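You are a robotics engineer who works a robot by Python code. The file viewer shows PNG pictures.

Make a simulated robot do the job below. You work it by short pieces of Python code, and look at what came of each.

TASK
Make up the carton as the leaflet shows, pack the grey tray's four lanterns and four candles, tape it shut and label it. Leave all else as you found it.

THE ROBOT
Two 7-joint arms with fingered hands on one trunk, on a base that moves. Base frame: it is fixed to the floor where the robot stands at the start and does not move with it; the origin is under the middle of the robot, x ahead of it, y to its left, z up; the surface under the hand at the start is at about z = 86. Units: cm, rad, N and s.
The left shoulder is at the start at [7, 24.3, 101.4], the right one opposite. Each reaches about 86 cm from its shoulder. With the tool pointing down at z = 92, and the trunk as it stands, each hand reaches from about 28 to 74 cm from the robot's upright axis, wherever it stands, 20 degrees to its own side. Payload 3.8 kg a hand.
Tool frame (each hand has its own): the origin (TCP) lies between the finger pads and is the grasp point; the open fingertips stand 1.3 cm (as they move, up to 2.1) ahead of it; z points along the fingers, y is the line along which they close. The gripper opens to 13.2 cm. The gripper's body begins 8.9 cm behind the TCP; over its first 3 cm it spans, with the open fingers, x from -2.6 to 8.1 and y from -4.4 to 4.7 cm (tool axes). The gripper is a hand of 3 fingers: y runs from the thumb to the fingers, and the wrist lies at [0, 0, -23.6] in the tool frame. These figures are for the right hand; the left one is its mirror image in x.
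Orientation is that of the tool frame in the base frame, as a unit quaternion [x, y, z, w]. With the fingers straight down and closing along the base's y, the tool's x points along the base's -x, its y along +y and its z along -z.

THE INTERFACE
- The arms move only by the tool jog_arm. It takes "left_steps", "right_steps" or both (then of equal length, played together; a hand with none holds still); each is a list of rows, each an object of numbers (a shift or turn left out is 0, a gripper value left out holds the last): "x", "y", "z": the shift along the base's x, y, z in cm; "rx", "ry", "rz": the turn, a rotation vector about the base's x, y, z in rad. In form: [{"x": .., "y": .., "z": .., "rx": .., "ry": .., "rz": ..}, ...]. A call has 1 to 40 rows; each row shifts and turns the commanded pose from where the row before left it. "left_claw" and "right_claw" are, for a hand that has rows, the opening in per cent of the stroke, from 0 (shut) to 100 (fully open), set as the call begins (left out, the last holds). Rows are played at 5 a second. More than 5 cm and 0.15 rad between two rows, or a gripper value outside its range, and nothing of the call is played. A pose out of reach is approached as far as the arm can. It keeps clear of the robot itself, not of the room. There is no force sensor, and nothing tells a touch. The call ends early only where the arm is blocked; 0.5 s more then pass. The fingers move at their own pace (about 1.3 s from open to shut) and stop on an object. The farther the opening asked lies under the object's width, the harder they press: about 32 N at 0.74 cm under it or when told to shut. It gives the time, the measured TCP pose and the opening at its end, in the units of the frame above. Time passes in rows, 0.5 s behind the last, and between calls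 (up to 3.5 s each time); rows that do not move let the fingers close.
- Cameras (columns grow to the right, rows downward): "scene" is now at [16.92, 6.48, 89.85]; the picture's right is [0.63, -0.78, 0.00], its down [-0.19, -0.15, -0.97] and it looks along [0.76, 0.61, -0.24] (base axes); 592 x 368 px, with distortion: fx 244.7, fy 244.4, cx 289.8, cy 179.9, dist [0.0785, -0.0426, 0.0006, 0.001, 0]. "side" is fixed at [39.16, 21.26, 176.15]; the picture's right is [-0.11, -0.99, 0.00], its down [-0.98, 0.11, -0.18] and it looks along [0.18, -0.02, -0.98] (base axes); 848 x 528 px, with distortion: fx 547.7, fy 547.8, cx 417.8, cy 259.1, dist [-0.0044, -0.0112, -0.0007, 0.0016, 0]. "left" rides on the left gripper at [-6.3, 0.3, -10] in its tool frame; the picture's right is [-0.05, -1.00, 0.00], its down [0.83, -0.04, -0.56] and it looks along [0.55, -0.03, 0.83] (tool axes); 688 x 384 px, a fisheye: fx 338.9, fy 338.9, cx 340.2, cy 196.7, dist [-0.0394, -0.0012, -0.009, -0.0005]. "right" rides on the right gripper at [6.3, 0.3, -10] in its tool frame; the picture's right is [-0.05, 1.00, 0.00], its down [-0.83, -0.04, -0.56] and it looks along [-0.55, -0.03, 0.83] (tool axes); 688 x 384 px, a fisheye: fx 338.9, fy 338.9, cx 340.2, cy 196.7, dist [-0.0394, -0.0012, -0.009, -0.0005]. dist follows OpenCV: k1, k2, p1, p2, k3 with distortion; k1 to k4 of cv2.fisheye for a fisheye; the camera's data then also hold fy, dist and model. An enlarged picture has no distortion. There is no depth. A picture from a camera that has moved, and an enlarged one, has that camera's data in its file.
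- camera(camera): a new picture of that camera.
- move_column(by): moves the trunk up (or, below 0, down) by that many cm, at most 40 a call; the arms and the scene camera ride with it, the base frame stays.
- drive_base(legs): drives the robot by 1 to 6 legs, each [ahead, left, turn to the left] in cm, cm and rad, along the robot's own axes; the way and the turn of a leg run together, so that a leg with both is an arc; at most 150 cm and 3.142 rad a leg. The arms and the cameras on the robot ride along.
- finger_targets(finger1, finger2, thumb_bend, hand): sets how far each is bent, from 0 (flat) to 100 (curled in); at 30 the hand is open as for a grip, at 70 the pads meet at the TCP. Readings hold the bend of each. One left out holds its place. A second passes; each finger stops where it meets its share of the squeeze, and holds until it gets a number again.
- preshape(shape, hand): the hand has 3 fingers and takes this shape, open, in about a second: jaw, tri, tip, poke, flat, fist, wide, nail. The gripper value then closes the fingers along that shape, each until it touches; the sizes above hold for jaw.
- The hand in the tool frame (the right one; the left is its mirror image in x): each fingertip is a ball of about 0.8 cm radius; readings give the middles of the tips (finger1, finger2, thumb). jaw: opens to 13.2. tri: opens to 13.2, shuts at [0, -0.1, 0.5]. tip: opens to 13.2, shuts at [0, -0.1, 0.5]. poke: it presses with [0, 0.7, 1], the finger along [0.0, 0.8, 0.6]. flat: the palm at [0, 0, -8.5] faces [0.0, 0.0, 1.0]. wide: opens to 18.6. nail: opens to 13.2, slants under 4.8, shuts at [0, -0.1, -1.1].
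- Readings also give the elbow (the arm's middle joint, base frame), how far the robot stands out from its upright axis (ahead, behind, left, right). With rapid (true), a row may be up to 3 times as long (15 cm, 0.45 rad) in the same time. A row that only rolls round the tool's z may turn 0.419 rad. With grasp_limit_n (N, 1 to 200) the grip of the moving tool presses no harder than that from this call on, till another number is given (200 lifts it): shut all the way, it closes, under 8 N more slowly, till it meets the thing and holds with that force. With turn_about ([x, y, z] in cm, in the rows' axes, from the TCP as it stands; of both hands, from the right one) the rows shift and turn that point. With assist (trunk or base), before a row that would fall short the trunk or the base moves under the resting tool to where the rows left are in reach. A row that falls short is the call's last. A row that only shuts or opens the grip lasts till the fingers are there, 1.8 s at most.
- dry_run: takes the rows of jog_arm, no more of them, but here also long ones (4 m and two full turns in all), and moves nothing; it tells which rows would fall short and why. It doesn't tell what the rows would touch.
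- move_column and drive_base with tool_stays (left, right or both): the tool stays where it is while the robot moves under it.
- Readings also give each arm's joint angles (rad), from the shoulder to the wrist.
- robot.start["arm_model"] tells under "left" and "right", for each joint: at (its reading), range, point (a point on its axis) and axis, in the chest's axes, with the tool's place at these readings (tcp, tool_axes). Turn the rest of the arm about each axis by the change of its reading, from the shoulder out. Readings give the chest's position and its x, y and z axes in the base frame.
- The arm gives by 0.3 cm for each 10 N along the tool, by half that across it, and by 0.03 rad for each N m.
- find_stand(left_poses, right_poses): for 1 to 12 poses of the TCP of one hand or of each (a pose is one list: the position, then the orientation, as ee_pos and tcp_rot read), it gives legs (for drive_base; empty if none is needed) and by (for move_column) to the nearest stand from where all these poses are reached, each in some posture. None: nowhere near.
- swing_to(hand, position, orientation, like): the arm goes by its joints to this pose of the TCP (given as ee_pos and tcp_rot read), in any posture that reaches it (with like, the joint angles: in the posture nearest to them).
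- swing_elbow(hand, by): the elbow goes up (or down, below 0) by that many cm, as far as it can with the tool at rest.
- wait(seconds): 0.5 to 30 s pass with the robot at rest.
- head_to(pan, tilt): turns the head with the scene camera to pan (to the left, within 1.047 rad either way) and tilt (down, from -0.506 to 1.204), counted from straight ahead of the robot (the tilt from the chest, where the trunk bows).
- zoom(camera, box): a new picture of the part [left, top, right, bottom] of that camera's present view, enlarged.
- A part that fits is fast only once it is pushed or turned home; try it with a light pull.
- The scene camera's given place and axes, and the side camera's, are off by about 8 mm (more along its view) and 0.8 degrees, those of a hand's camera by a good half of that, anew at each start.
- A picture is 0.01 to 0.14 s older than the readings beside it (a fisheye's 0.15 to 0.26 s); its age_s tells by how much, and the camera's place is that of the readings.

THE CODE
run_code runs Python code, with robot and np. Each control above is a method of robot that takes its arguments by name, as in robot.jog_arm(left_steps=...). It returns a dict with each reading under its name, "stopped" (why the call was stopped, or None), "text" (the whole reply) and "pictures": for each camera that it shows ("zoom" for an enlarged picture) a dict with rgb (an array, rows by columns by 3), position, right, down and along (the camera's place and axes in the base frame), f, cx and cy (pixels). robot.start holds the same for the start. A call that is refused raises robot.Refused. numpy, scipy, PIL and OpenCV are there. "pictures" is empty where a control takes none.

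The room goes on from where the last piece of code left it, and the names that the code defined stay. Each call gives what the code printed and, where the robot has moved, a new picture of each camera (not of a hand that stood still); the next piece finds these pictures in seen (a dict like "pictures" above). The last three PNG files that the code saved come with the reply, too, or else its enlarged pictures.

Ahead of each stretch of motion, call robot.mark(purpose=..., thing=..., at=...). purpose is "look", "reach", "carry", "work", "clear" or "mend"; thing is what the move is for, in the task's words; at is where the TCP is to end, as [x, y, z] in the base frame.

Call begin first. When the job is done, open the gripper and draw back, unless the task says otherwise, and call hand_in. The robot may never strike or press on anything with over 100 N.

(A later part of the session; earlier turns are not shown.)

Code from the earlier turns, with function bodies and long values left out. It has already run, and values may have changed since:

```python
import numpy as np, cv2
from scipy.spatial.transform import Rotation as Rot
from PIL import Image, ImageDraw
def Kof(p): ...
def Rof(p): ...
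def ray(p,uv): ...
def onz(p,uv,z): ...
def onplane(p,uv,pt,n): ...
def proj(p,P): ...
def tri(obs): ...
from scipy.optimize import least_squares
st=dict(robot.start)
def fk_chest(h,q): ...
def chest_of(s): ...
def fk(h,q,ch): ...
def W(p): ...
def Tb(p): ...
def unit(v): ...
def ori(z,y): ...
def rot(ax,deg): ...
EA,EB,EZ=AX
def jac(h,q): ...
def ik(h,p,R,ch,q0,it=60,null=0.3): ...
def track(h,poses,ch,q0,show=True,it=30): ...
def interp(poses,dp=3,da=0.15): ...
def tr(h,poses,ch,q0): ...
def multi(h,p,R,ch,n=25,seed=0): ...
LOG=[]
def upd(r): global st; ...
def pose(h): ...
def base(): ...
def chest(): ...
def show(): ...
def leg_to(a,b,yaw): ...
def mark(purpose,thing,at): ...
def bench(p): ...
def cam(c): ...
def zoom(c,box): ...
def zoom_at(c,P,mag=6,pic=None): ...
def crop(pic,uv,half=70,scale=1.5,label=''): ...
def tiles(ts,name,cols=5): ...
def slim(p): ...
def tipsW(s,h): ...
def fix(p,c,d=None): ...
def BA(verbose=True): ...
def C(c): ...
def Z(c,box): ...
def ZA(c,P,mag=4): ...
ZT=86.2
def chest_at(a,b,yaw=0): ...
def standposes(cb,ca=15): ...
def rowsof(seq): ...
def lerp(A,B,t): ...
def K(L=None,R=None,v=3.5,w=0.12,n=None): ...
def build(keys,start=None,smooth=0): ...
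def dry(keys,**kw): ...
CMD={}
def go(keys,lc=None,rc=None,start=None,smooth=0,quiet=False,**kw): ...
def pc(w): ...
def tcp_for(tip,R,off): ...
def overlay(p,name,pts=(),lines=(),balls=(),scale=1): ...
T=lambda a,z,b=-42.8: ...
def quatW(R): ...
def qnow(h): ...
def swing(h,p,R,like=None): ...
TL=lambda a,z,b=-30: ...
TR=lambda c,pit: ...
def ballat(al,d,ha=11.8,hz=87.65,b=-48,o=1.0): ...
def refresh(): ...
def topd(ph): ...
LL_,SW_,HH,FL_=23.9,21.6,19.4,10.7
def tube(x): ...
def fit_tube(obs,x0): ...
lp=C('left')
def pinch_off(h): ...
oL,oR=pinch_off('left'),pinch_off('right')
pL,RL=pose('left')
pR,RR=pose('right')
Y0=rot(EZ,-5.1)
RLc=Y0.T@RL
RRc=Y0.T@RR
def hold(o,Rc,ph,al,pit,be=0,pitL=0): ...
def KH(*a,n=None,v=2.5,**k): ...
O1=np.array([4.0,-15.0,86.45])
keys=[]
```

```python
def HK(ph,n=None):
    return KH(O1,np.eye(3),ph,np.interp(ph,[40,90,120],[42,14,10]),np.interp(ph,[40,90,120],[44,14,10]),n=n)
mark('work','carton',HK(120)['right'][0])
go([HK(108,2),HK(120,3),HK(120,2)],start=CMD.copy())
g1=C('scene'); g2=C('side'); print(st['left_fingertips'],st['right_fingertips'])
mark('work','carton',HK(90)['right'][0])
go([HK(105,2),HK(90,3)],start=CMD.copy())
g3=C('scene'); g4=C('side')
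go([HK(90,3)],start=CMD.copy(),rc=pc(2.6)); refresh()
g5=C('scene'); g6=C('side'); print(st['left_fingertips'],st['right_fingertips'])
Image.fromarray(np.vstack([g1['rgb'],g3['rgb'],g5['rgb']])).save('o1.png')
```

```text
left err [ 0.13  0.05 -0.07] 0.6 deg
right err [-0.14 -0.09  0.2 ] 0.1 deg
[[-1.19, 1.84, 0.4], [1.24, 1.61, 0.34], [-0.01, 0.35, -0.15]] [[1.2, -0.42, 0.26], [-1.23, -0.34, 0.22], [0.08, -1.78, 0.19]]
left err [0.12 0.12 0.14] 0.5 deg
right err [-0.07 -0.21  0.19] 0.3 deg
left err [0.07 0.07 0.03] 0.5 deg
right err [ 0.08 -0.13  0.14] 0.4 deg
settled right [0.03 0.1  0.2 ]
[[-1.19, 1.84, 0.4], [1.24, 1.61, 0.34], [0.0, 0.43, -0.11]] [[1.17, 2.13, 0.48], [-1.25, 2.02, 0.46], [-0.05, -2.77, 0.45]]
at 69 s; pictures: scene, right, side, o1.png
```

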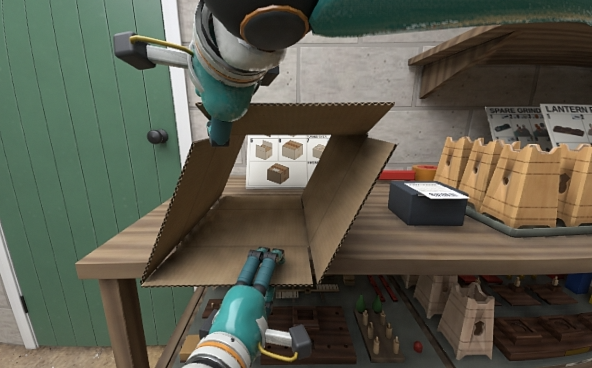

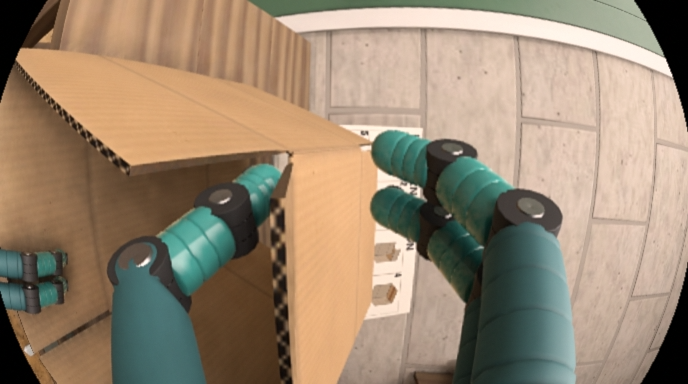

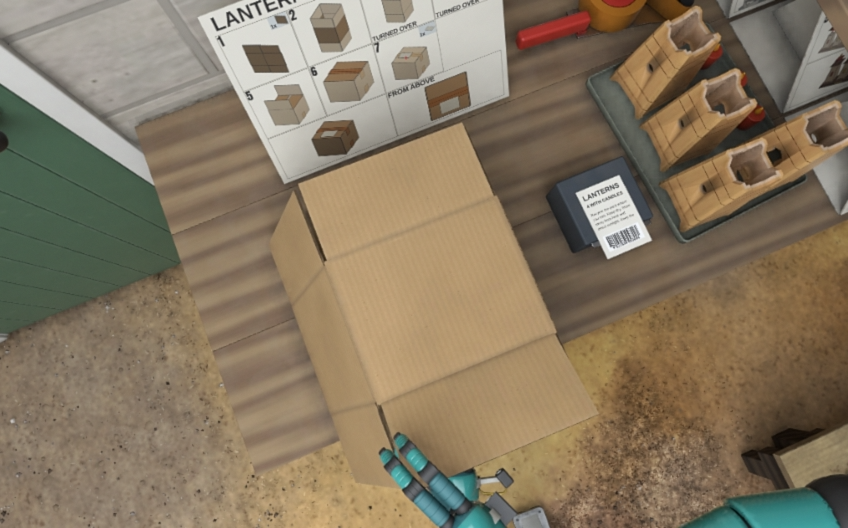

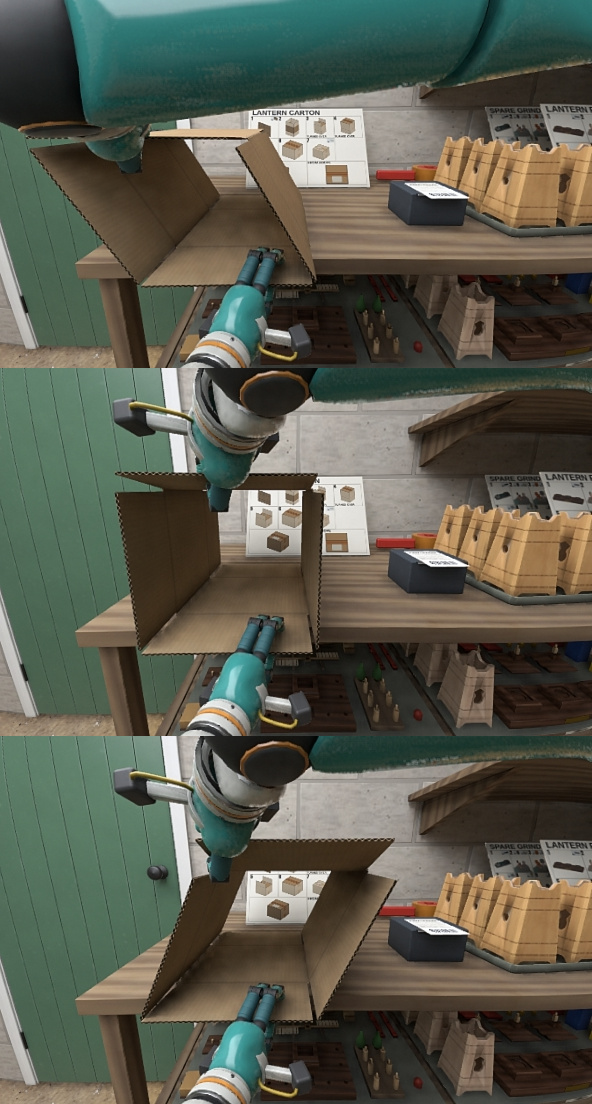

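```python
f1=ZA('scene',[0,-30,100],1.6); Image.fromarray(f1['rgb']).resize((1184,746),Image.BICUBIC).save('o1.png')
f3=ZA('right',tipsW(st,'right')[2],1.6); overlay(f3,'o2.png',balls=tipsW(st,'right')); sd=C('side'); f2=Z('side',[280,330,600,528]); overlay(f2,'o3.png',balls=tipsW(st,'right'))
print(tipsW(st,'right'),st['right_bend'],st['right_width'])
```

```text
[[ -1.02 -23.38 112.86]
 [ -0.1  -25.61 112.67]
 [ -1.71 -24.82 108.07]] [62.0, 62.0, 60.0] 2.96
at 69 s; pictures: o1.png, o2.png, o3.png
```

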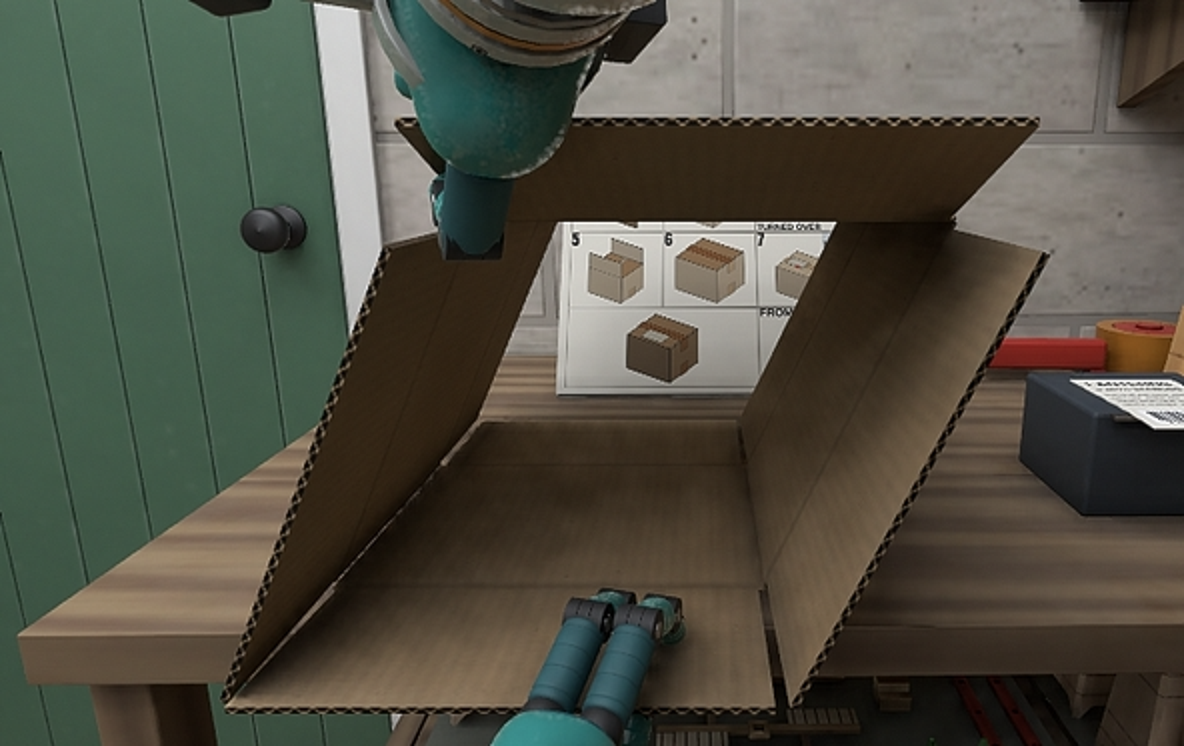

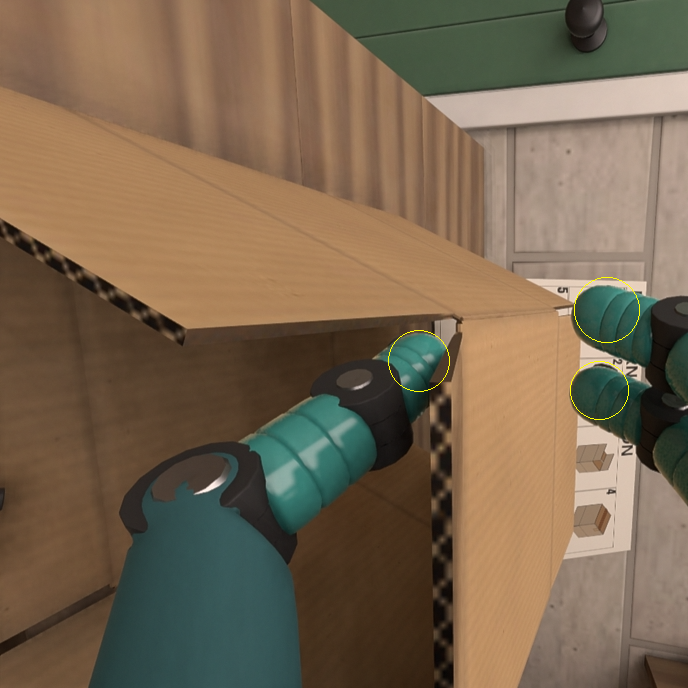

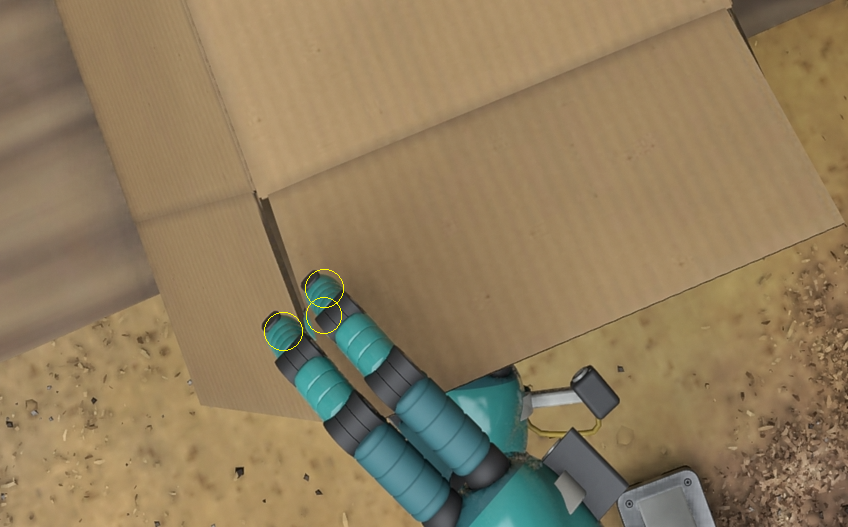

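```python
p,R=pose('right'); th=tipsW(st,'right')[2]; offT=np.array(st['right_fingertips'][2])
Rn=rot(EB,32)@RRc_ if False else rot(EB,32-44)@RRc
tg=np.array([-1.2,-39.0,108.0])
mark('mend','carton top flap',tcp_for(tg,Rn,offT))
go([K(R=(tcp_for(tg,Rn,offT),Rn),v=2.2)],rc=pc(4)); refresh(); print(st['right_fingertips'],tipsW(st,'right'))
f1=ZA('scene',[0,-34,100],1.6); f2=Z('side',[300,300,660,528])
```

```text
right err [-0.13  0.08 -0.59] 0.4 deg
settled right [0.19 0.14 0.23]
[[1.2, 2.81, 0.46], [-1.18, 2.8, 0.49], [-0.04, -3.28, 0.38]] [[  1.36 -37.32 112.57]
 [  2.23 -39.49 112.15]
 [ -1.48 -38.81 107.25]]
at 71 s; pictures: scene, right, side, 270_zoom.png, 271_zoom.png
```

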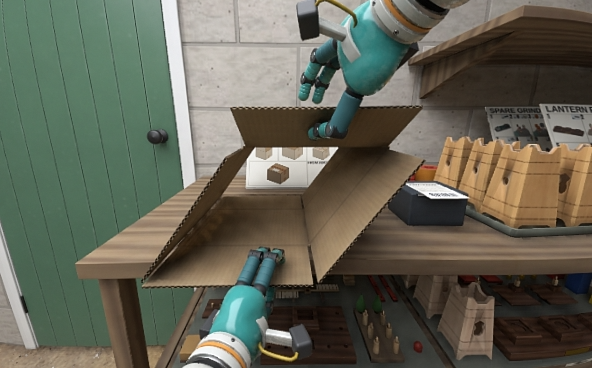

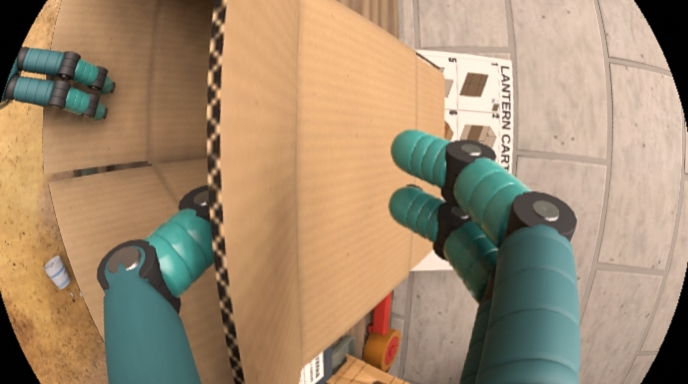

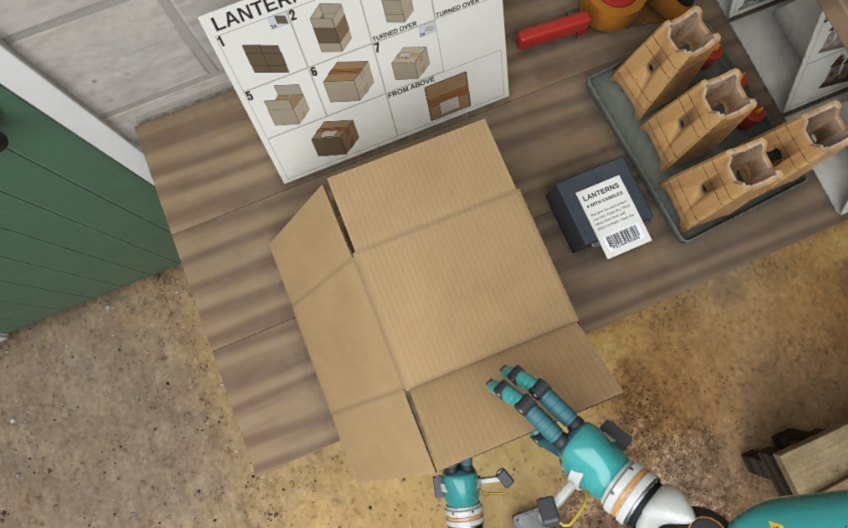

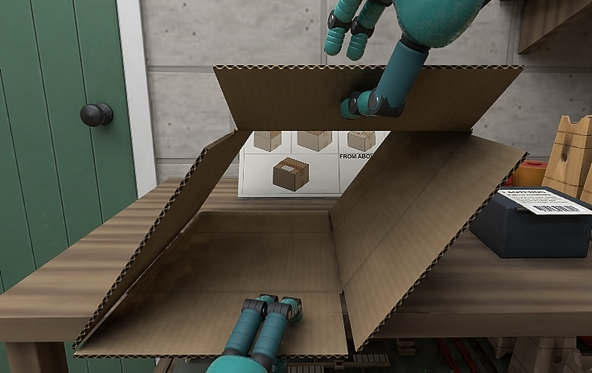

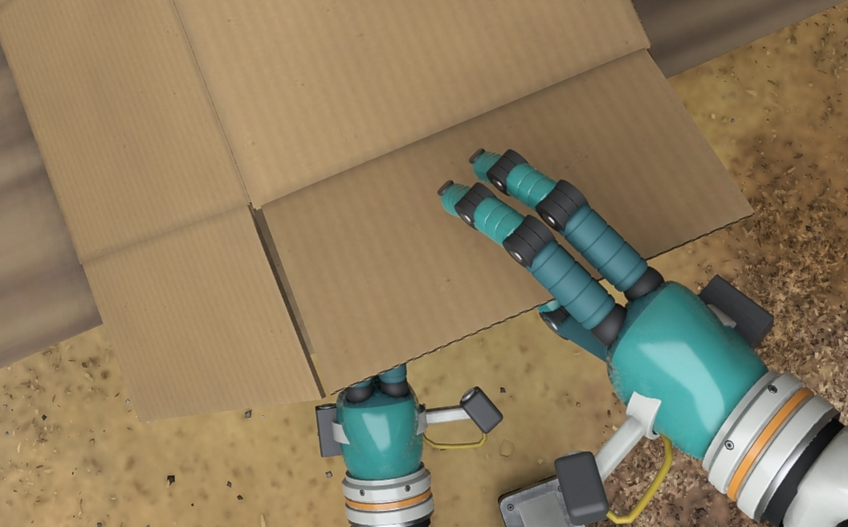

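```python
p,R=CMD['right']
mark('mend','carton top flap',p-R[:,1]*1.0)
go([K(R=p-R[:,1]*1.0,n=5),K(R=p-R[:,1]*1.0,n=6)],rc=0,start={'right':CMD['right']}); refresh(); print(st['right_fingertips'],tipsW(st,'right'),st['right_width'])
f1=ZA('scene',[0,-34,100],1.6); f2=Z('side',[240,100,700,490]); Image.fromarray(f1['rgb']).resize((1184,746),Image.BICUBIC).save('o1.png'); Image.fromarray(f2['rgb']).resize((1272,790),Image.BICUBIC).save('o2.png')
```

```text
right err [-0.12  0.13 -0.6 ] 0.5 deg
[[1.19, -0.36, 0.17], [-1.16, -0.51, 0.03], [-0.02, -1.95, 0.09]] [[ -1.21 -37.72 108.96]
 [ -0.56 -39.94 108.51]
 [ -1.68 -38.95 107.45]] 1.07
at 73 s; pictures: scene, right, side, o1.png, o2.png
```

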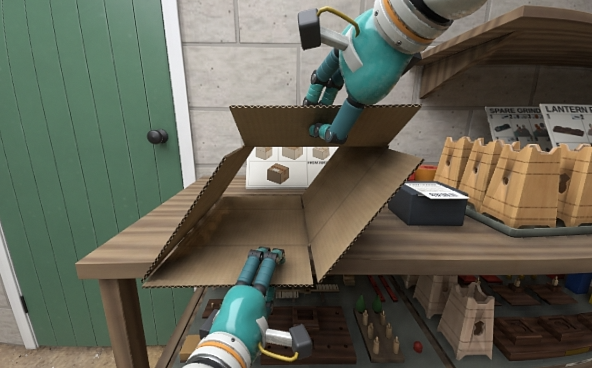

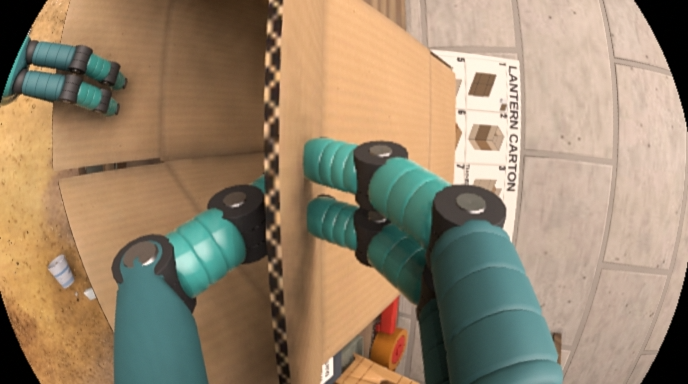

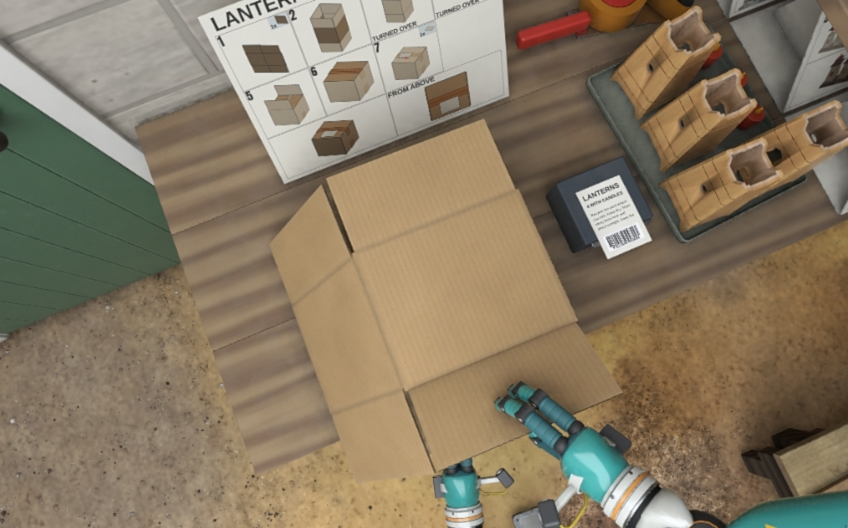

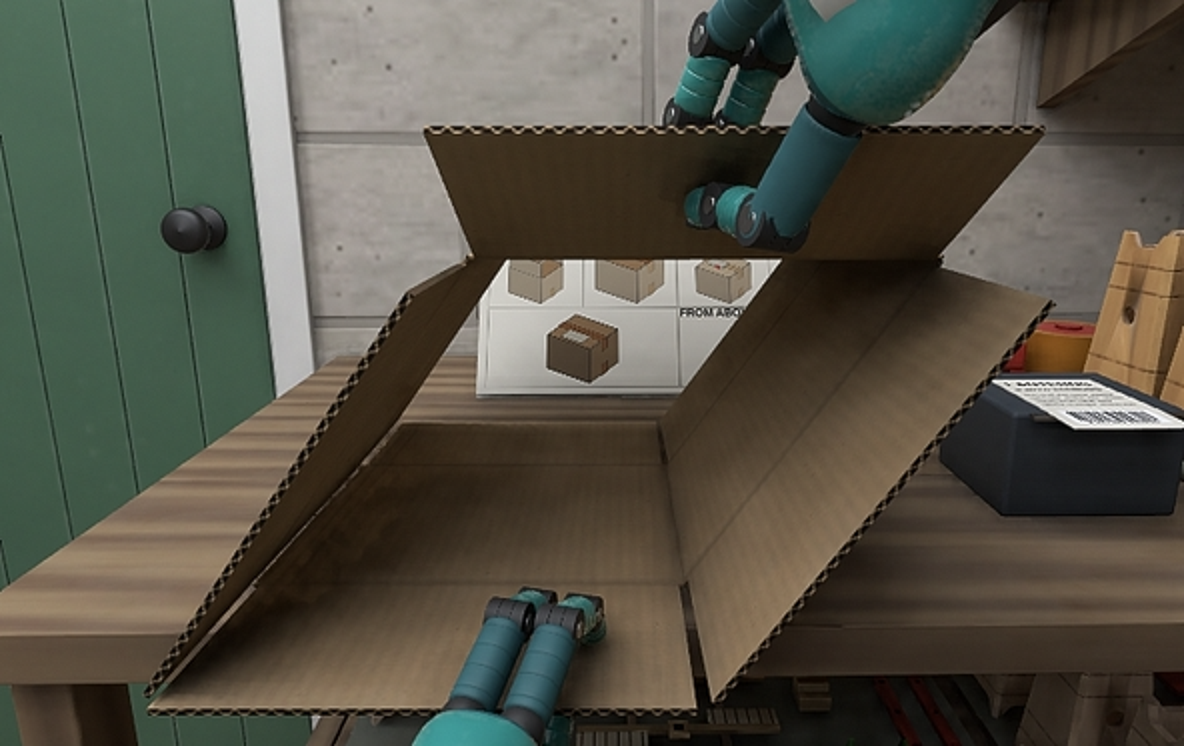

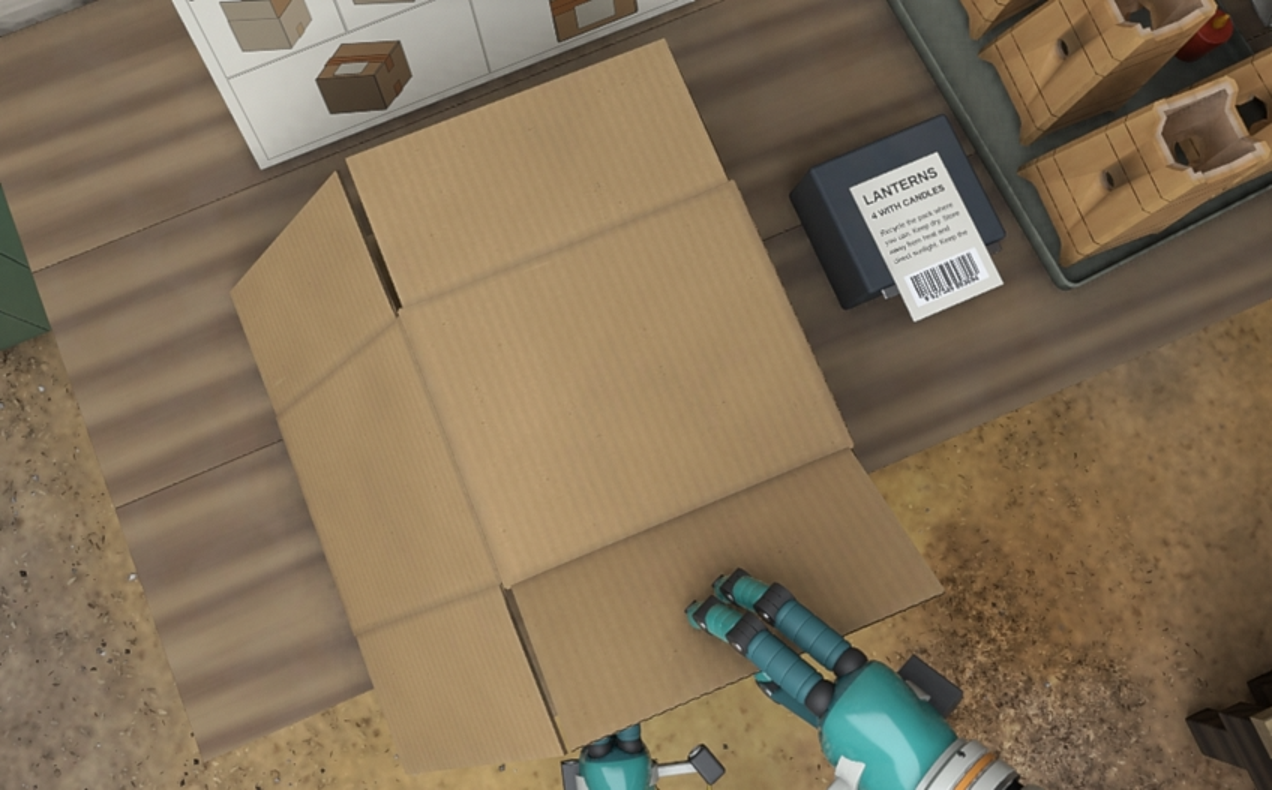

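```python
u1=lambda x,y:(x/2,y/2); u2=lambda x,y:(x/1.5,y/1.5)
obs=[(f2,'TLn',u2(503,588)),(f2,'TRn',u2(853,447)),(f2,'TLf',u2(398,312)),(f2,'TRf',u2(735,180)),(f2,'BLn',u2(357,638)),(f2,'BLf',u2(279,416)),(f2,'TRF',u2(669,37)),(f2,'TLF',u2(341,162)),(f2,'BLF',u2(229,296)),
 (f1,'TLn',u1(470,258)),(f1,'TRn',u1(942,258)),(f1,'BRn',u1(686,586)),(f1,'BRF',u1(659,421)),(f1,'BLn',u1(253,586)),(f1,'BRN',u1(703,712)),(f1,'BLN',u1(143,712)),(f1,'BRf',u1(665,463))]
XT=fit_tube(obs,[4,-15,86.4,0,0,0,54])
def resd(x):
    global LL_,SW_,HH,FL_
    LL_,SW_,HH,FL_=x[7:]; T=tube(x[:7]); return np.concatenate([(proj(p,T[k])-np.array(uv))/p['f']*np.linalg.norm(T[k]-p['position']) for p,k,uv in obs])
o=least_squares(resd,np.r_[XT,23.9,21.6,19.4,10.7],loss='soft_l1',f_scale=0.2); print(o.x,np.abs(o.fun).max()); resd(o.x); XT=o.x[:7]
T=tube(XT); Rc=Rot.from_euler('zyx',XT[3:6],degrees=True).as_matrix()
oL,oR=pinch_off('left'),pinch_off('right'); pL,RL=pose('left'); pR,RR=pose('right')
print('R in carton',Rc.T@(pR+RR@oR-T['TLn']),'L',Rc.T@(pL+RL@oL-T['BRn'])); print(T['TLn'],T['BRn'],RR[:,2],RR[:,1])
```

```text
tube [  3.89 -15.05  87.04  -0.05   0.6   -0.19  54.01] res cm 0.6
[  4.27 -14.8   86.69  -0.06   0.04   0.    54.95  24.16  22.35  19.02  10.97] 0.4531403349380169
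R in carton [ -5.54 -11.26   3.1 ] L [-5.77  6.14 -0.25]
[  4.27 -27.63 104.99] [  4.25 -38.96  86.69] [ 0.77  0.39 -0.5 ] [0.53 0.05 0.85]
at 73 s; pictures: none, as the robot has not moved
```

```python
LL_,SW_,HH,FL_=24.1,22.1,19.3,11.0
RRc=RR.copy(); RLc=RL.copy(); dR,xR=6.35,11.26
def hold(o,Rc,ph,al,pit,be=0,pitL=0):
    a_,p_,b2=np.radians([al,ph,be])
    PR=np.array([-dR*np.cos(a_),-SW_*np.cos(p_)-xR,SW_*np.sin(p_)+dR*np.sin(a_)]); PL=np.array([-5.77*np.cos(b2),-LL_+6.1,-5.77*np.sin(b2)])
    R1=Rc@rot(EB,pit-32)@RRc; R2=Rc@rot(EB,-pitL)@RLc
    return (np.array(o)+Rc@PL-R2@oL,R2),(np.array(o)+Rc@PR-R1@oR,R1)
O1=np.array([4.27,-14.8,86.5]); h_=hold(O1,np.eye(3),55,32,32); print(h_[0][0]-pL,h_[1][0]-pR)
def HK(ph,n=None,db=0):
    return KH(O1+[0,db,0],np.eye(3),ph,np.interp(ph,[55,90,130,170],[32,18,5,0]),np.interp(ph,[55,90,130,170],[32,20,20,22]),n=n)
keys=[HK(ph,2,-6*np.clip((ph-90)/60,0,1)) for ph in (68,82,96,110,124,138,150,160,166)]
dry(keys)
tr('right',[pose('right')]+[k['right'] for k in keys[2::2]],chest(),qnow('right'))
tr('left',[pose('left')]+[k['left'] for k in keys[2::2]],chest(),qnow('left'))
for h in('left','right'): print(h,'wrist',keys[-1][h][0]-keys[-1][h][1][:,2]*23.6)
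```

```text
[0.02 0.01 0.05] [ 0.17  0.15 -0.12]
18 rows: every row is in reach
left fingertips at the last pose, as now bent (base frame): [[33.2, 9.6, 87.1], [33.1, 12.0, 87.1], [32.6, 10.7, 85.7]]
right fingertips at the last pose, as now bent (base frame): [[24.1, 38.5, 92.8], [25.5, 36.6, 92.5], [24.3, 37.3, 91.3]]
r [ -1.51 -24.32 111.39] q [ 1.56  0.58 -1.22  1.87  0.34 -1.21  1.49] maxerr 0.0 minmarg 0.50 elbow [-23.76 -63.37 118.32]
r [ -1.71 -17.07 106.74] q [ 1.5   0.33 -1.24  1.66  0.2  -1.22  1.48] maxerr 0.0 minmarg 0.70 elbow [-23.79 -56.14 113.89]
r [ -1.73 -12.89  98.97] q [ 1.38  0.14 -1.26  1.44  0.04 -1.13  1.5 ] maxerr 0.0 minmarg 0.54 elbow [-25.84 -51.74 108.33]
r [ -1.72 -10.59  93.04] q [ 1.28  0.02 -1.27  1.24 -0.08 -1.03  1.52] maxerr 0.0 minmarg 0.42 elbow [-28.17 -48.84 104.77]
l [ -1.66 -33.35  85.37] q [ 0.68  0.41 -1.13  1.51 -1.04 -0.89  1.79] maxerr 0.0 minmarg 0.81 elbow [-38.25  -1.71  92.88]
l [ -1.66 -36.15  85.37] q [ 0.68  0.32 -1.1   1.46 -1.05 -0.88  1.76] maxerr 0.0 minmarg 0.73 elbow [-38.39  -4.37  92.08]
l [ -1.66 -38.75  85.37] q [ 0.68  0.24 -1.09  1.4  -1.08 -0.87  1.74] maxerr 0.0 minmarg 0.65 elbow [-38.44  -6.89  91.65]
l [ -1.66 -38.75  85.37] q [ 0.67  0.24 -1.07  1.4  -1.09 -0.86  1.72] maxerr 0.0 minmarg 0.64 elbow [-38.8   -7.03  91.39]
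left wrist [-24.44 -32.59  85.41]
right wrist [-21.71 -19.81 101.55]
at 73 s; pictures: scene, side
```

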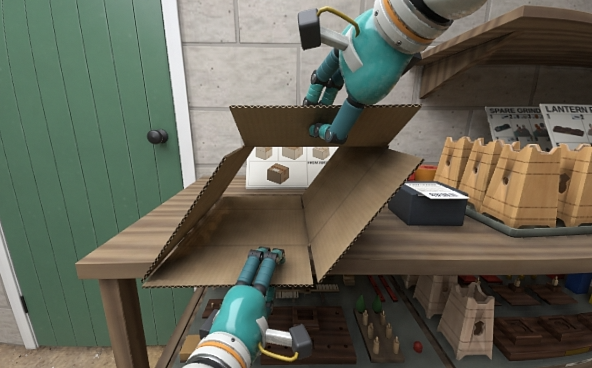

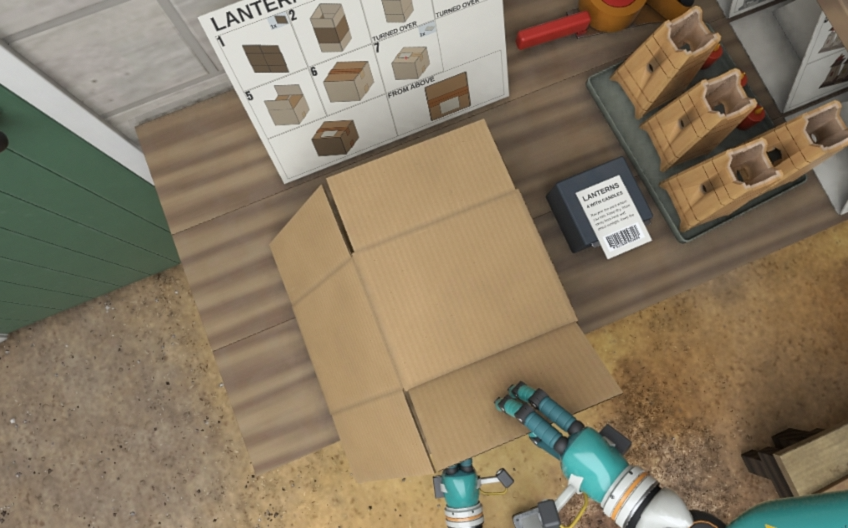

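```python
keys=[HK(ph,2,-3*np.clip((ph-55)/40,0,1)) for ph in (68,82,96,110,124,138,150,160,166)]
dry(keys)
mark('work','carton',keys[6]['right'][0])
go(keys[:7],smooth=1,start={'right':(pose('right')[0]+[0,0,0.3],pose('right')[1])}); refresh(); print(st['left_fingertips'],st['right_fingertips']); show()
```

```text
18 rows: every row is in reach
left fingertips at the last pose, as now bent (base frame): [[32.4, 12.4, 87.1], [32.3, 14.8, 87.1], [31.8, 13.6, 85.7]]
right fingertips at the last pose, as now bent (base frame): [[23.3, 41.4, 92.8], [24.7, 39.4, 92.5], [23.4, 40.1, 91.3]]
left err [-0.17  0.33  1.3 ] 1.6 deg
right err [-0.31 -1.2   1.92] 3.3 deg
settled left [ 0.05  0.05 -0.13]
settled right [ 0.02 -0.15  0.17]
[[-1.24, 2.55, 0.51], [1.21, 2.33, 0.5], [0.02, 1.05, -0.34]] [[1.17, 0.08, 0.26], [-1.27, 0.77, 0.69], [0.04, -1.43, 0.07]]
left [ -1.78 -35.38  86.54] z [ 0.97 -0.25  0.03] y [-0.02  0.01  1.  ] w 0.91 q [ 0.73  0.38 -1.19  1.48 -1.02 -0.95  1.83] elb [-36.74  -3.21  93.61]
right [ -2.01 -11.24 101.06] z [ 0.88  0.38 -0.3 ] y [0.3  0.05 0.95] w 1.01 q [ 1.57  0.11 -1.46  1.37  0.12 -1.14  1.71] elb [-24.96 -49.23 113.84]
base [-58.11 -34.37   0.23] trunk [-48.1, 0.1] t 76.8
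at 77 s; pictures: scene, right, left, side
```

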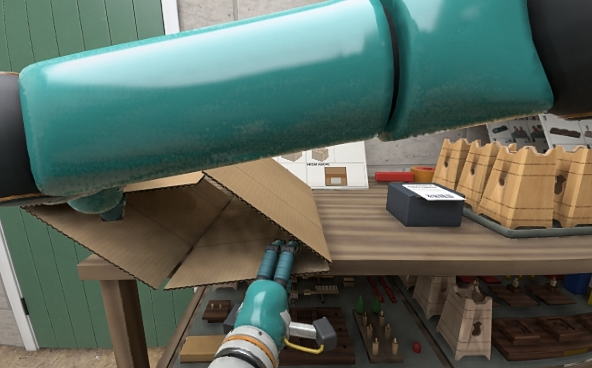

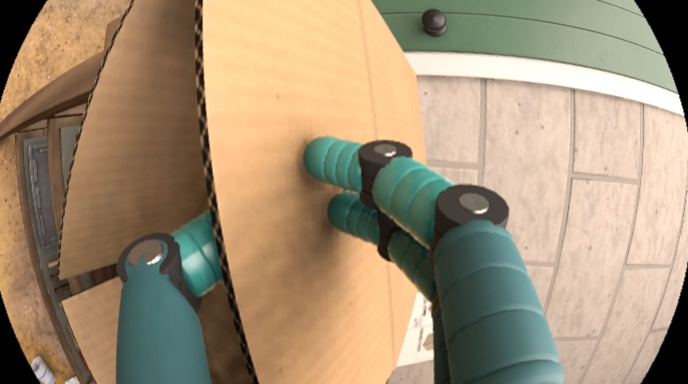

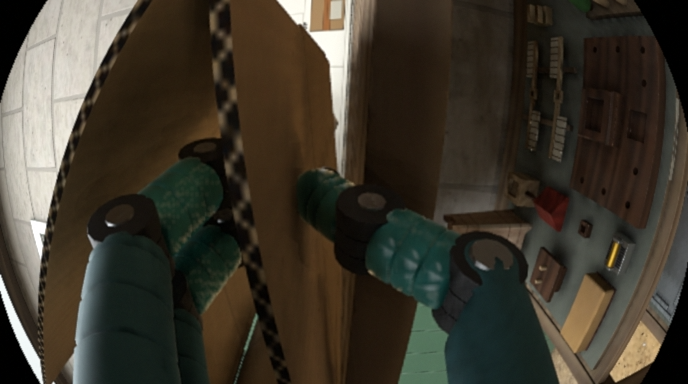

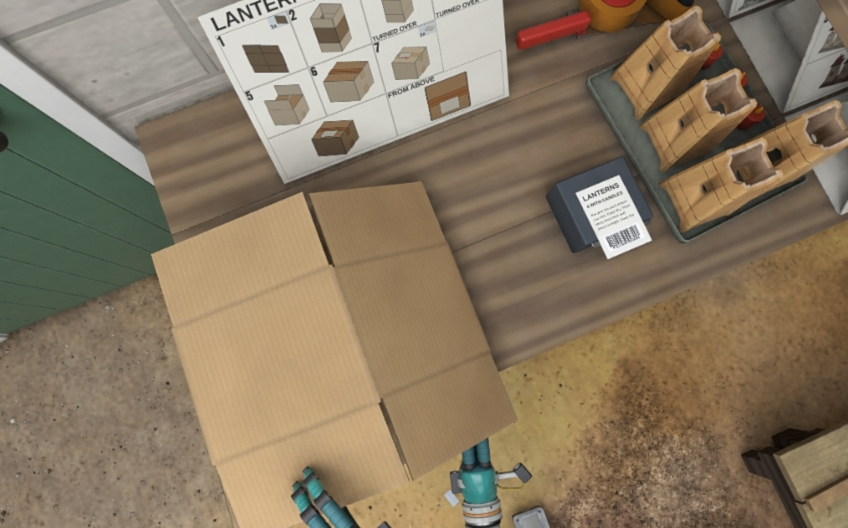

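```python
sd=C('side'); scn=C('scene')
obs=[(sd,'TLn',(215,465)),(sd,'TRn',(381,402)),(sd,'TLf',(173,329)),(sd,'TRf',(333,265)),(sd,'BRn',(492,352)),(sd,'BRf',(448,243)),(sd,'TLF',(152,255)),(sd,'TRF',(307,192)),(sd,'BRF',(423,182)),(scn,'BLN',(160,289)),(scn,'TRN',(203,172)),(scn,'TLN',(20,208)),(scn,'BRN',(331,268))]
XT=fit_tube(obs,[4,-18,86.4,0,0,-10,130])
for k,v in tube(XT).items(): print(k,v)
print(LOG[-1][:300])
f1=Z('scene',[0,120,360,344])
```

```text
tube [  4.31 -17.84  86.2   -1.4    0.16  -8.38 134.22] res cm 1.67
BLn [  4.31 -17.84  86.2 ]
BLf [ 23.61 -18.32  86.22]
BLN [ -6.68 -17.57  86.19]
BLF [ 34.61 -18.59  86.23]
BRn [  3.73 -41.68  89.72]
BRf [ 23.02 -42.15  89.73]
BRN [ -7.27 -41.41  89.71]
BRF [ 34.02 -42.42  89.74]
TLn [ 4.73 -0.29 99.62]
TLf [24.03 -0.76 99.64]
TLN [-6.26 -0.02 99.61]
TLF [35.02 -1.03 99.65]
TRn [  4.14 -24.12 103.14]
TRf [ 23.44 -24.6  103.16]
TRN [ -6.85 -23.85 103.13]
TRF [ 34.44 -24.87 103.17]
time_s: 76.8
left_ee_pos: [31.67, 13.76, 86.67]
left_tcp_rot: [0.487, 0.501, 0.511, 0.501]
left_width: 0.91
left_shape: jaw
left_bend: [60.0, 61.0, 76.0]
left_fingertips: [[-1.24, 2.55, 0.51], [1.21, 2.33, 0.5], [0.02, 1.05, -0.34]]
left_joint angles: [0.735, 0.375, -1.185, 1.478, -1.025, -0.949, 1.
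at 77 s; pictures: 289_zoom.png
```

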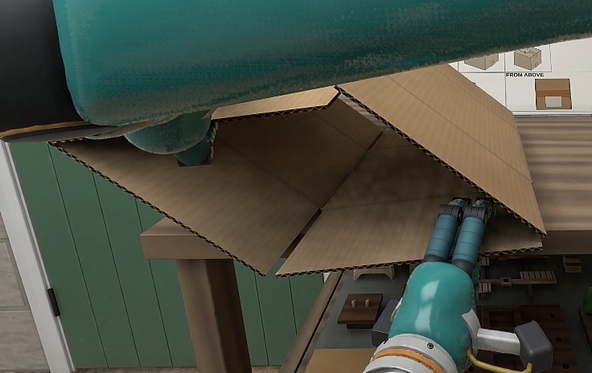

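```python
keys=[HK(ph,2,-3) for ph in (136,122,108,98)]+[HK(90,3,-3)]
mark('work','carton',keys[-1]['right'][0])
go(keys,start=CMD.copy(),smooth=1); refresh(); print(st['left_fingertips'],st['right_fingertips']); show()
sd=C('side'); scn=C('scene')
T=tube(np.r_[O1+[0,-3,0],0,0,0,90])
def tlines(T): return [(T[a+n],T[b+n]) for n in 'nfNF' for a,b in(('BL','BR'),('BR','TR'),('TR','TL'),('TL','BL'))]+[(T[a+'N'],T[a+'F']) for a in('BL','BR','TR','TL')]
overlay(sd,'o1.png',lines=tlines(T)); overlay(scn,'o2.png',lines=tlines(T),scale=2)
```

```text
left err [0.16 0.17 0.13] 0.4 deg
right err [-0.03 -0.24  0.01] 0.3 deg
settled left [-0.2  -0.12 -0.09]
settled right [0.1  0.07 0.14]
[[-1.22, 2.14, 0.55], [1.14, 2.13, 0.45], [0.07, 0.64, -0.33]] [[1.23, -0.15, 0.33], [-1.18, -0.1, 0.35], [-0.05, -1.56, -0.05]]
left [ -1.7  -35.7   85.41] z [ 0.97 -0.26  0.  ] y [-0. -0.  1.] w 0.68 q [ 0.74  0.37 -1.19  1.47 -1.02 -0.94  1.81] elb [-36.67  -3.06  93.46]
right [ -1.37 -29.2  111.86] z [ 0.86  0.4  -0.33] y [0.34 0.05 0.94] w 0.82 q [ 1.62  0.76 -1.32  1.99  0.37 -1.13  1.58] elb [-24.69 -68.19 121.61]
base [-58.1  -34.37   0.23] trunk [-48.1, 0.1] t 79.5
at 79 s; pictures: scene, right, left, side, o1.png, o2.png
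```

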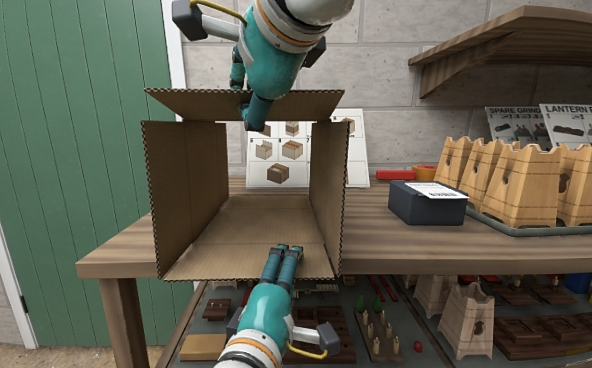

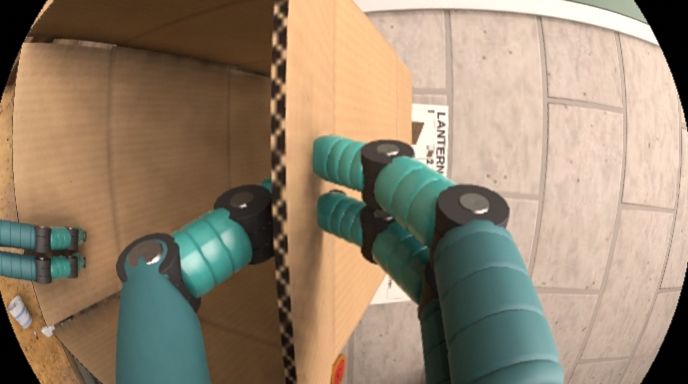

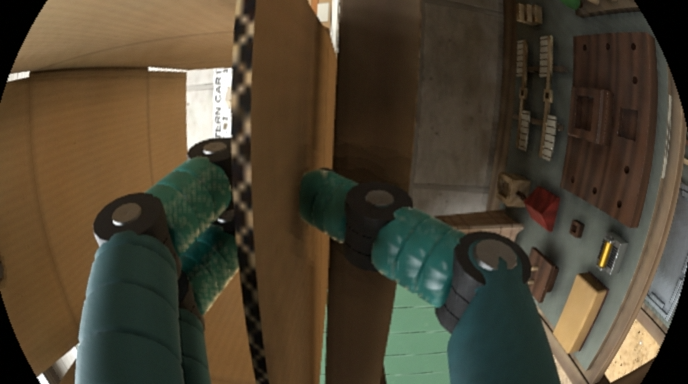

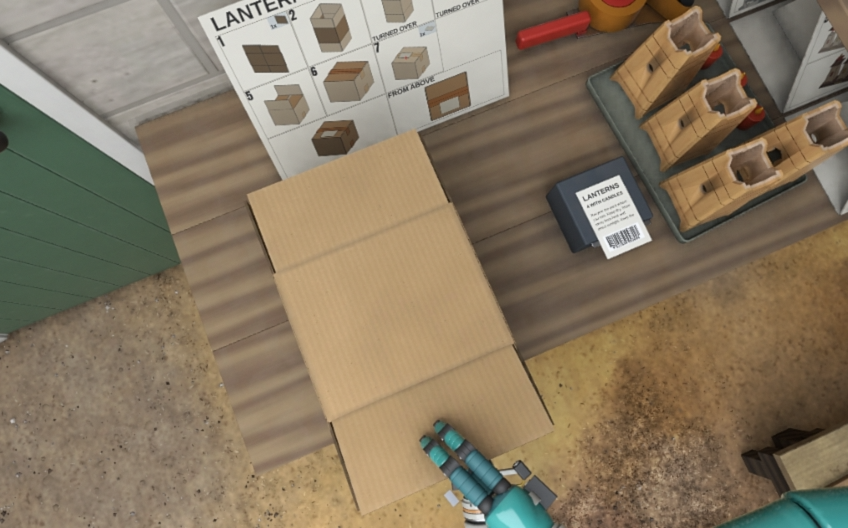

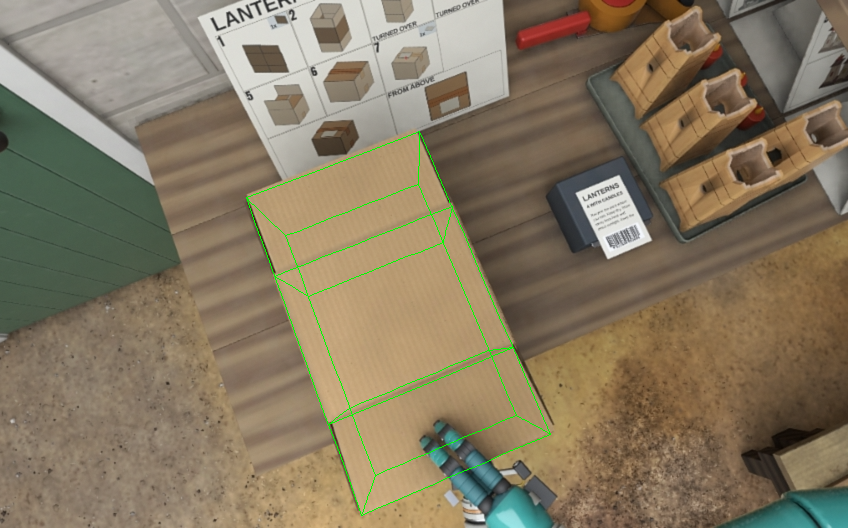

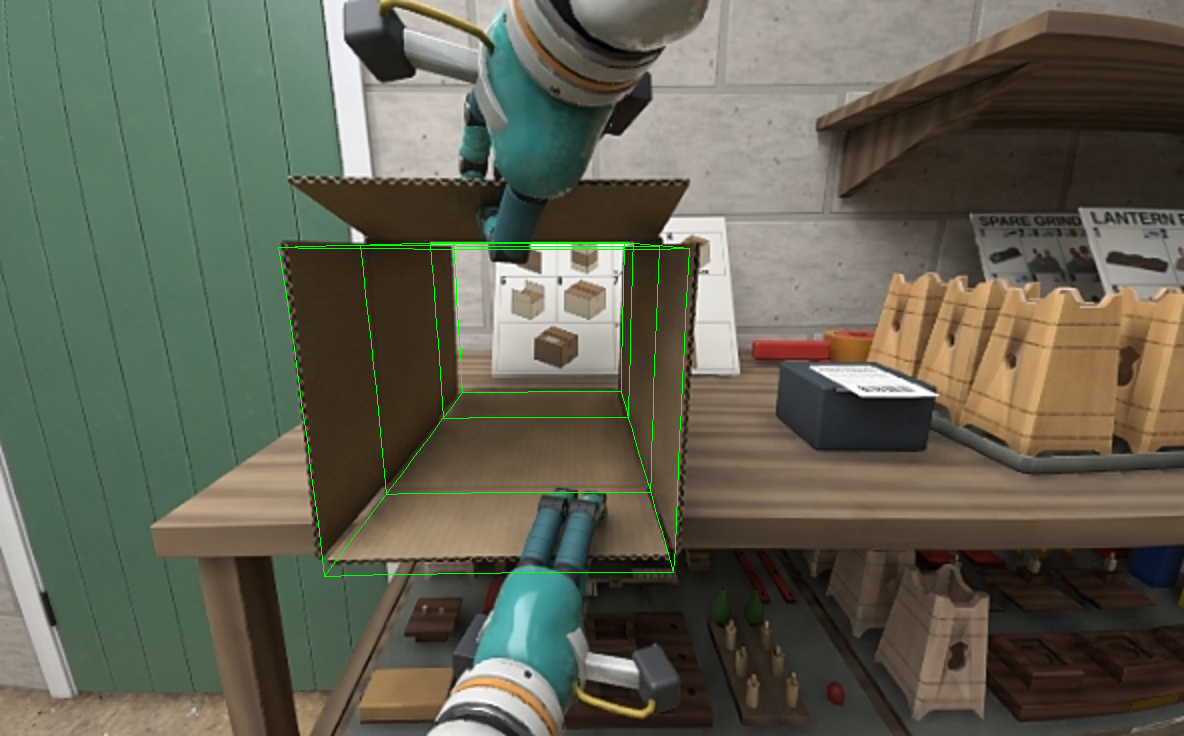

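```python
oL,oR=pinch_off('left'),pinch_off('right'); pL,RL=pose('left'); pR,RR=pose('right')
C0=O1+[0,-3,0]+np.array([HH/2,-LL_/2,SW_/2]); print(C0)
PLc=pL+RL@oL-C0; PRc=pR+RR@oR-C0; print(PLc,PRc)
COR8=np.array([[x,y,z] for x in(-HH/2-FL_,HH/2+FL_) for y in(-LL_/2,LL_/2) for z in(-SW_/2,SW_/2)])
RF=rot(EB,90)@rot(EA,90)
def standkey(s_,ca,cb,lift=1.5,pl=15):
    Rc=rot(EB,90*np.clip((s_-0.1)/0.9,0,1))@rot(EA,90*np.clip(s_/0.85,0,1))
    zc=ZT+0.2+lift*min(1,s_*8)-(COR8@Rc.T)[:,2].min(); c=np.array([C0[0]+(ca-C0[0])*s_**1.3,C0[1]+(cb-C0[1])*s_,zc])
    R1=Rc@rot(EB,-pl*s_)@RL; R2=Rc@RR
    return c,Rc,K(L=(c+Rc@PLc-R1@oL,R1),R=(c+Rc@PRc-R2@oR,R2),v=4,w=0.13)
ss=np.linspace(0,1,13)[1:]
KS=[standkey(s_,-6,-32) for s_ in ss]
for c,Rc,k in KS[::2]+[KS[-1]]:
    P=c+COR8@Rc.T; print(c,'a',P[:,0].min().round(1),P[:,0].max().round(1),'b',P[:,1].min().round(1),P[:,1].max().round(1),'L',k['left'][0],'R',k['right'][0])
keys=[k for _,_,k in KS]; dry(keys)
tr('left',[pose('left')]+[k['left'] for k in keys[2::3]],chest(),qnow('left')); tr('right',[pose('right')]+[k['right'] for k in keys[2::3]],chest(),qnow('right'))
```

```text
[ 13.92 -29.85  97.55]
[-15.54  -5.86 -10.75] [-15.45   0.65  13.47]
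[ 13.13 -30.03 100.17] a -7.5 33.8 b -43.6 -16.4 L [ -2.46 -33.94  87.28] R [ -2.16 -31.58 114.41]
[ 10.63 -30.39 107.99] a -13.3 34.5 b -46.1 -14.7 L [ -7.85 -30.21  98.99] R [ -0.75 -36.19 124.6 ]
[  7.54 -30.75 112.63] a -18.6 33.7 b -47.1 -14.4 L [-12.34 -26.49 109.87] R [  0.15 -40.25 129.79]
[  4.03 -31.1  113.86] a -21.5 29.6 b -46.5 -15.7 L [-14.34 -23.18 118.13] R [ -0.65 -43.41 130.16]
[  0.22 -31.46 112.48] a -21.1 21.5 b -44.5 -18.4 L [-13.5  -20.62 123.02] R [ -3.29 -45.41 127.72]
[ -3.87 -31.82 110.08] a -18.8 11.0 b -42.9 -20.8 L [-11.87 -19.7  124.36] R [ -5.44 -46.14 125.3 ]
[ -6.   -32.   108.55] a -18.1 6.1 b -43.1 -20.9 L [-11.85 -19.89 123.81] R [ -5.35 -46.31 123.84]
24 rows: every row is in reach
left fingertips at the last pose, as now bent (base frame): [[17.1, 23.7, 124.1], [19.4, 24.1, 123.5], [18.0, 25.4, 124.1]]
right fingertips at the last pose, as now bent (base frame): [[32.2, 2.7, 123.7], [30.1, 2.4, 122.6], [30.6, 3.7, 124.0]]
l [ -7.85 -30.21  98.99] q [ 0.82  0.66 -0.97  2.23 -0.16 -1.33  0.78] maxerr 0.0 minmarg 0.28 elbow [-34.56   4.61  99.17]
l [-13.69 -24.76 114.39] q [ 1.59  1.14 -0.92  2.33  1.22 -1.43  0.51] maxerr 0.0 minmarg 0.11 elbow [-31.43  10.63 125.58]
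l [-13.5  -20.62 123.02] q [ 1.99  1.17 -1.15  1.71  1.99 -1.6  -0.38] maxerr 0.0 minmarg 0.28 elbow [-33.22   8.36 134.45]
l [-11.85 -19.89 123.81] q [ 2.05  0.92 -1.35  1.1   2.31 -1.93 -0.79] maxerr 0.0 minmarg 0.08 elbow [-29.09   1.28 135.02]
r [ -0.75 -36.19 124.6 ] q [ 1.57  1.   -0.91  1.97  0.87 -1.    1.6 ] maxerr 0.0 minmarg 0.50 elbow [-28.38 -75.16 123.57]
r [ -0.01 -41.96 130.47] q [ 1.62  1.05 -0.73  1.77  1.29 -1.14  1.83] maxerr 0.0 minmarg 0.57 elbow [-29.58 -76.27 125.92]
r [ -3.29 -45.41 127.72] q [ 1.68  1.13 -0.78  1.8   1.44 -1.32  2.42] maxerr 0.0 minmarg 0.58 elbow [-31.22 -77.65 127.96]
r [ -5.35 -46.31 123.84] q [ 1.89  1.13 -1.09  1.61  1.8  -1.42  2.58] maxerr 0.0 minmarg 0.42 elbow [-31.55 -75.83 132.3 ]
at 79 s; pictures: scene, side
```

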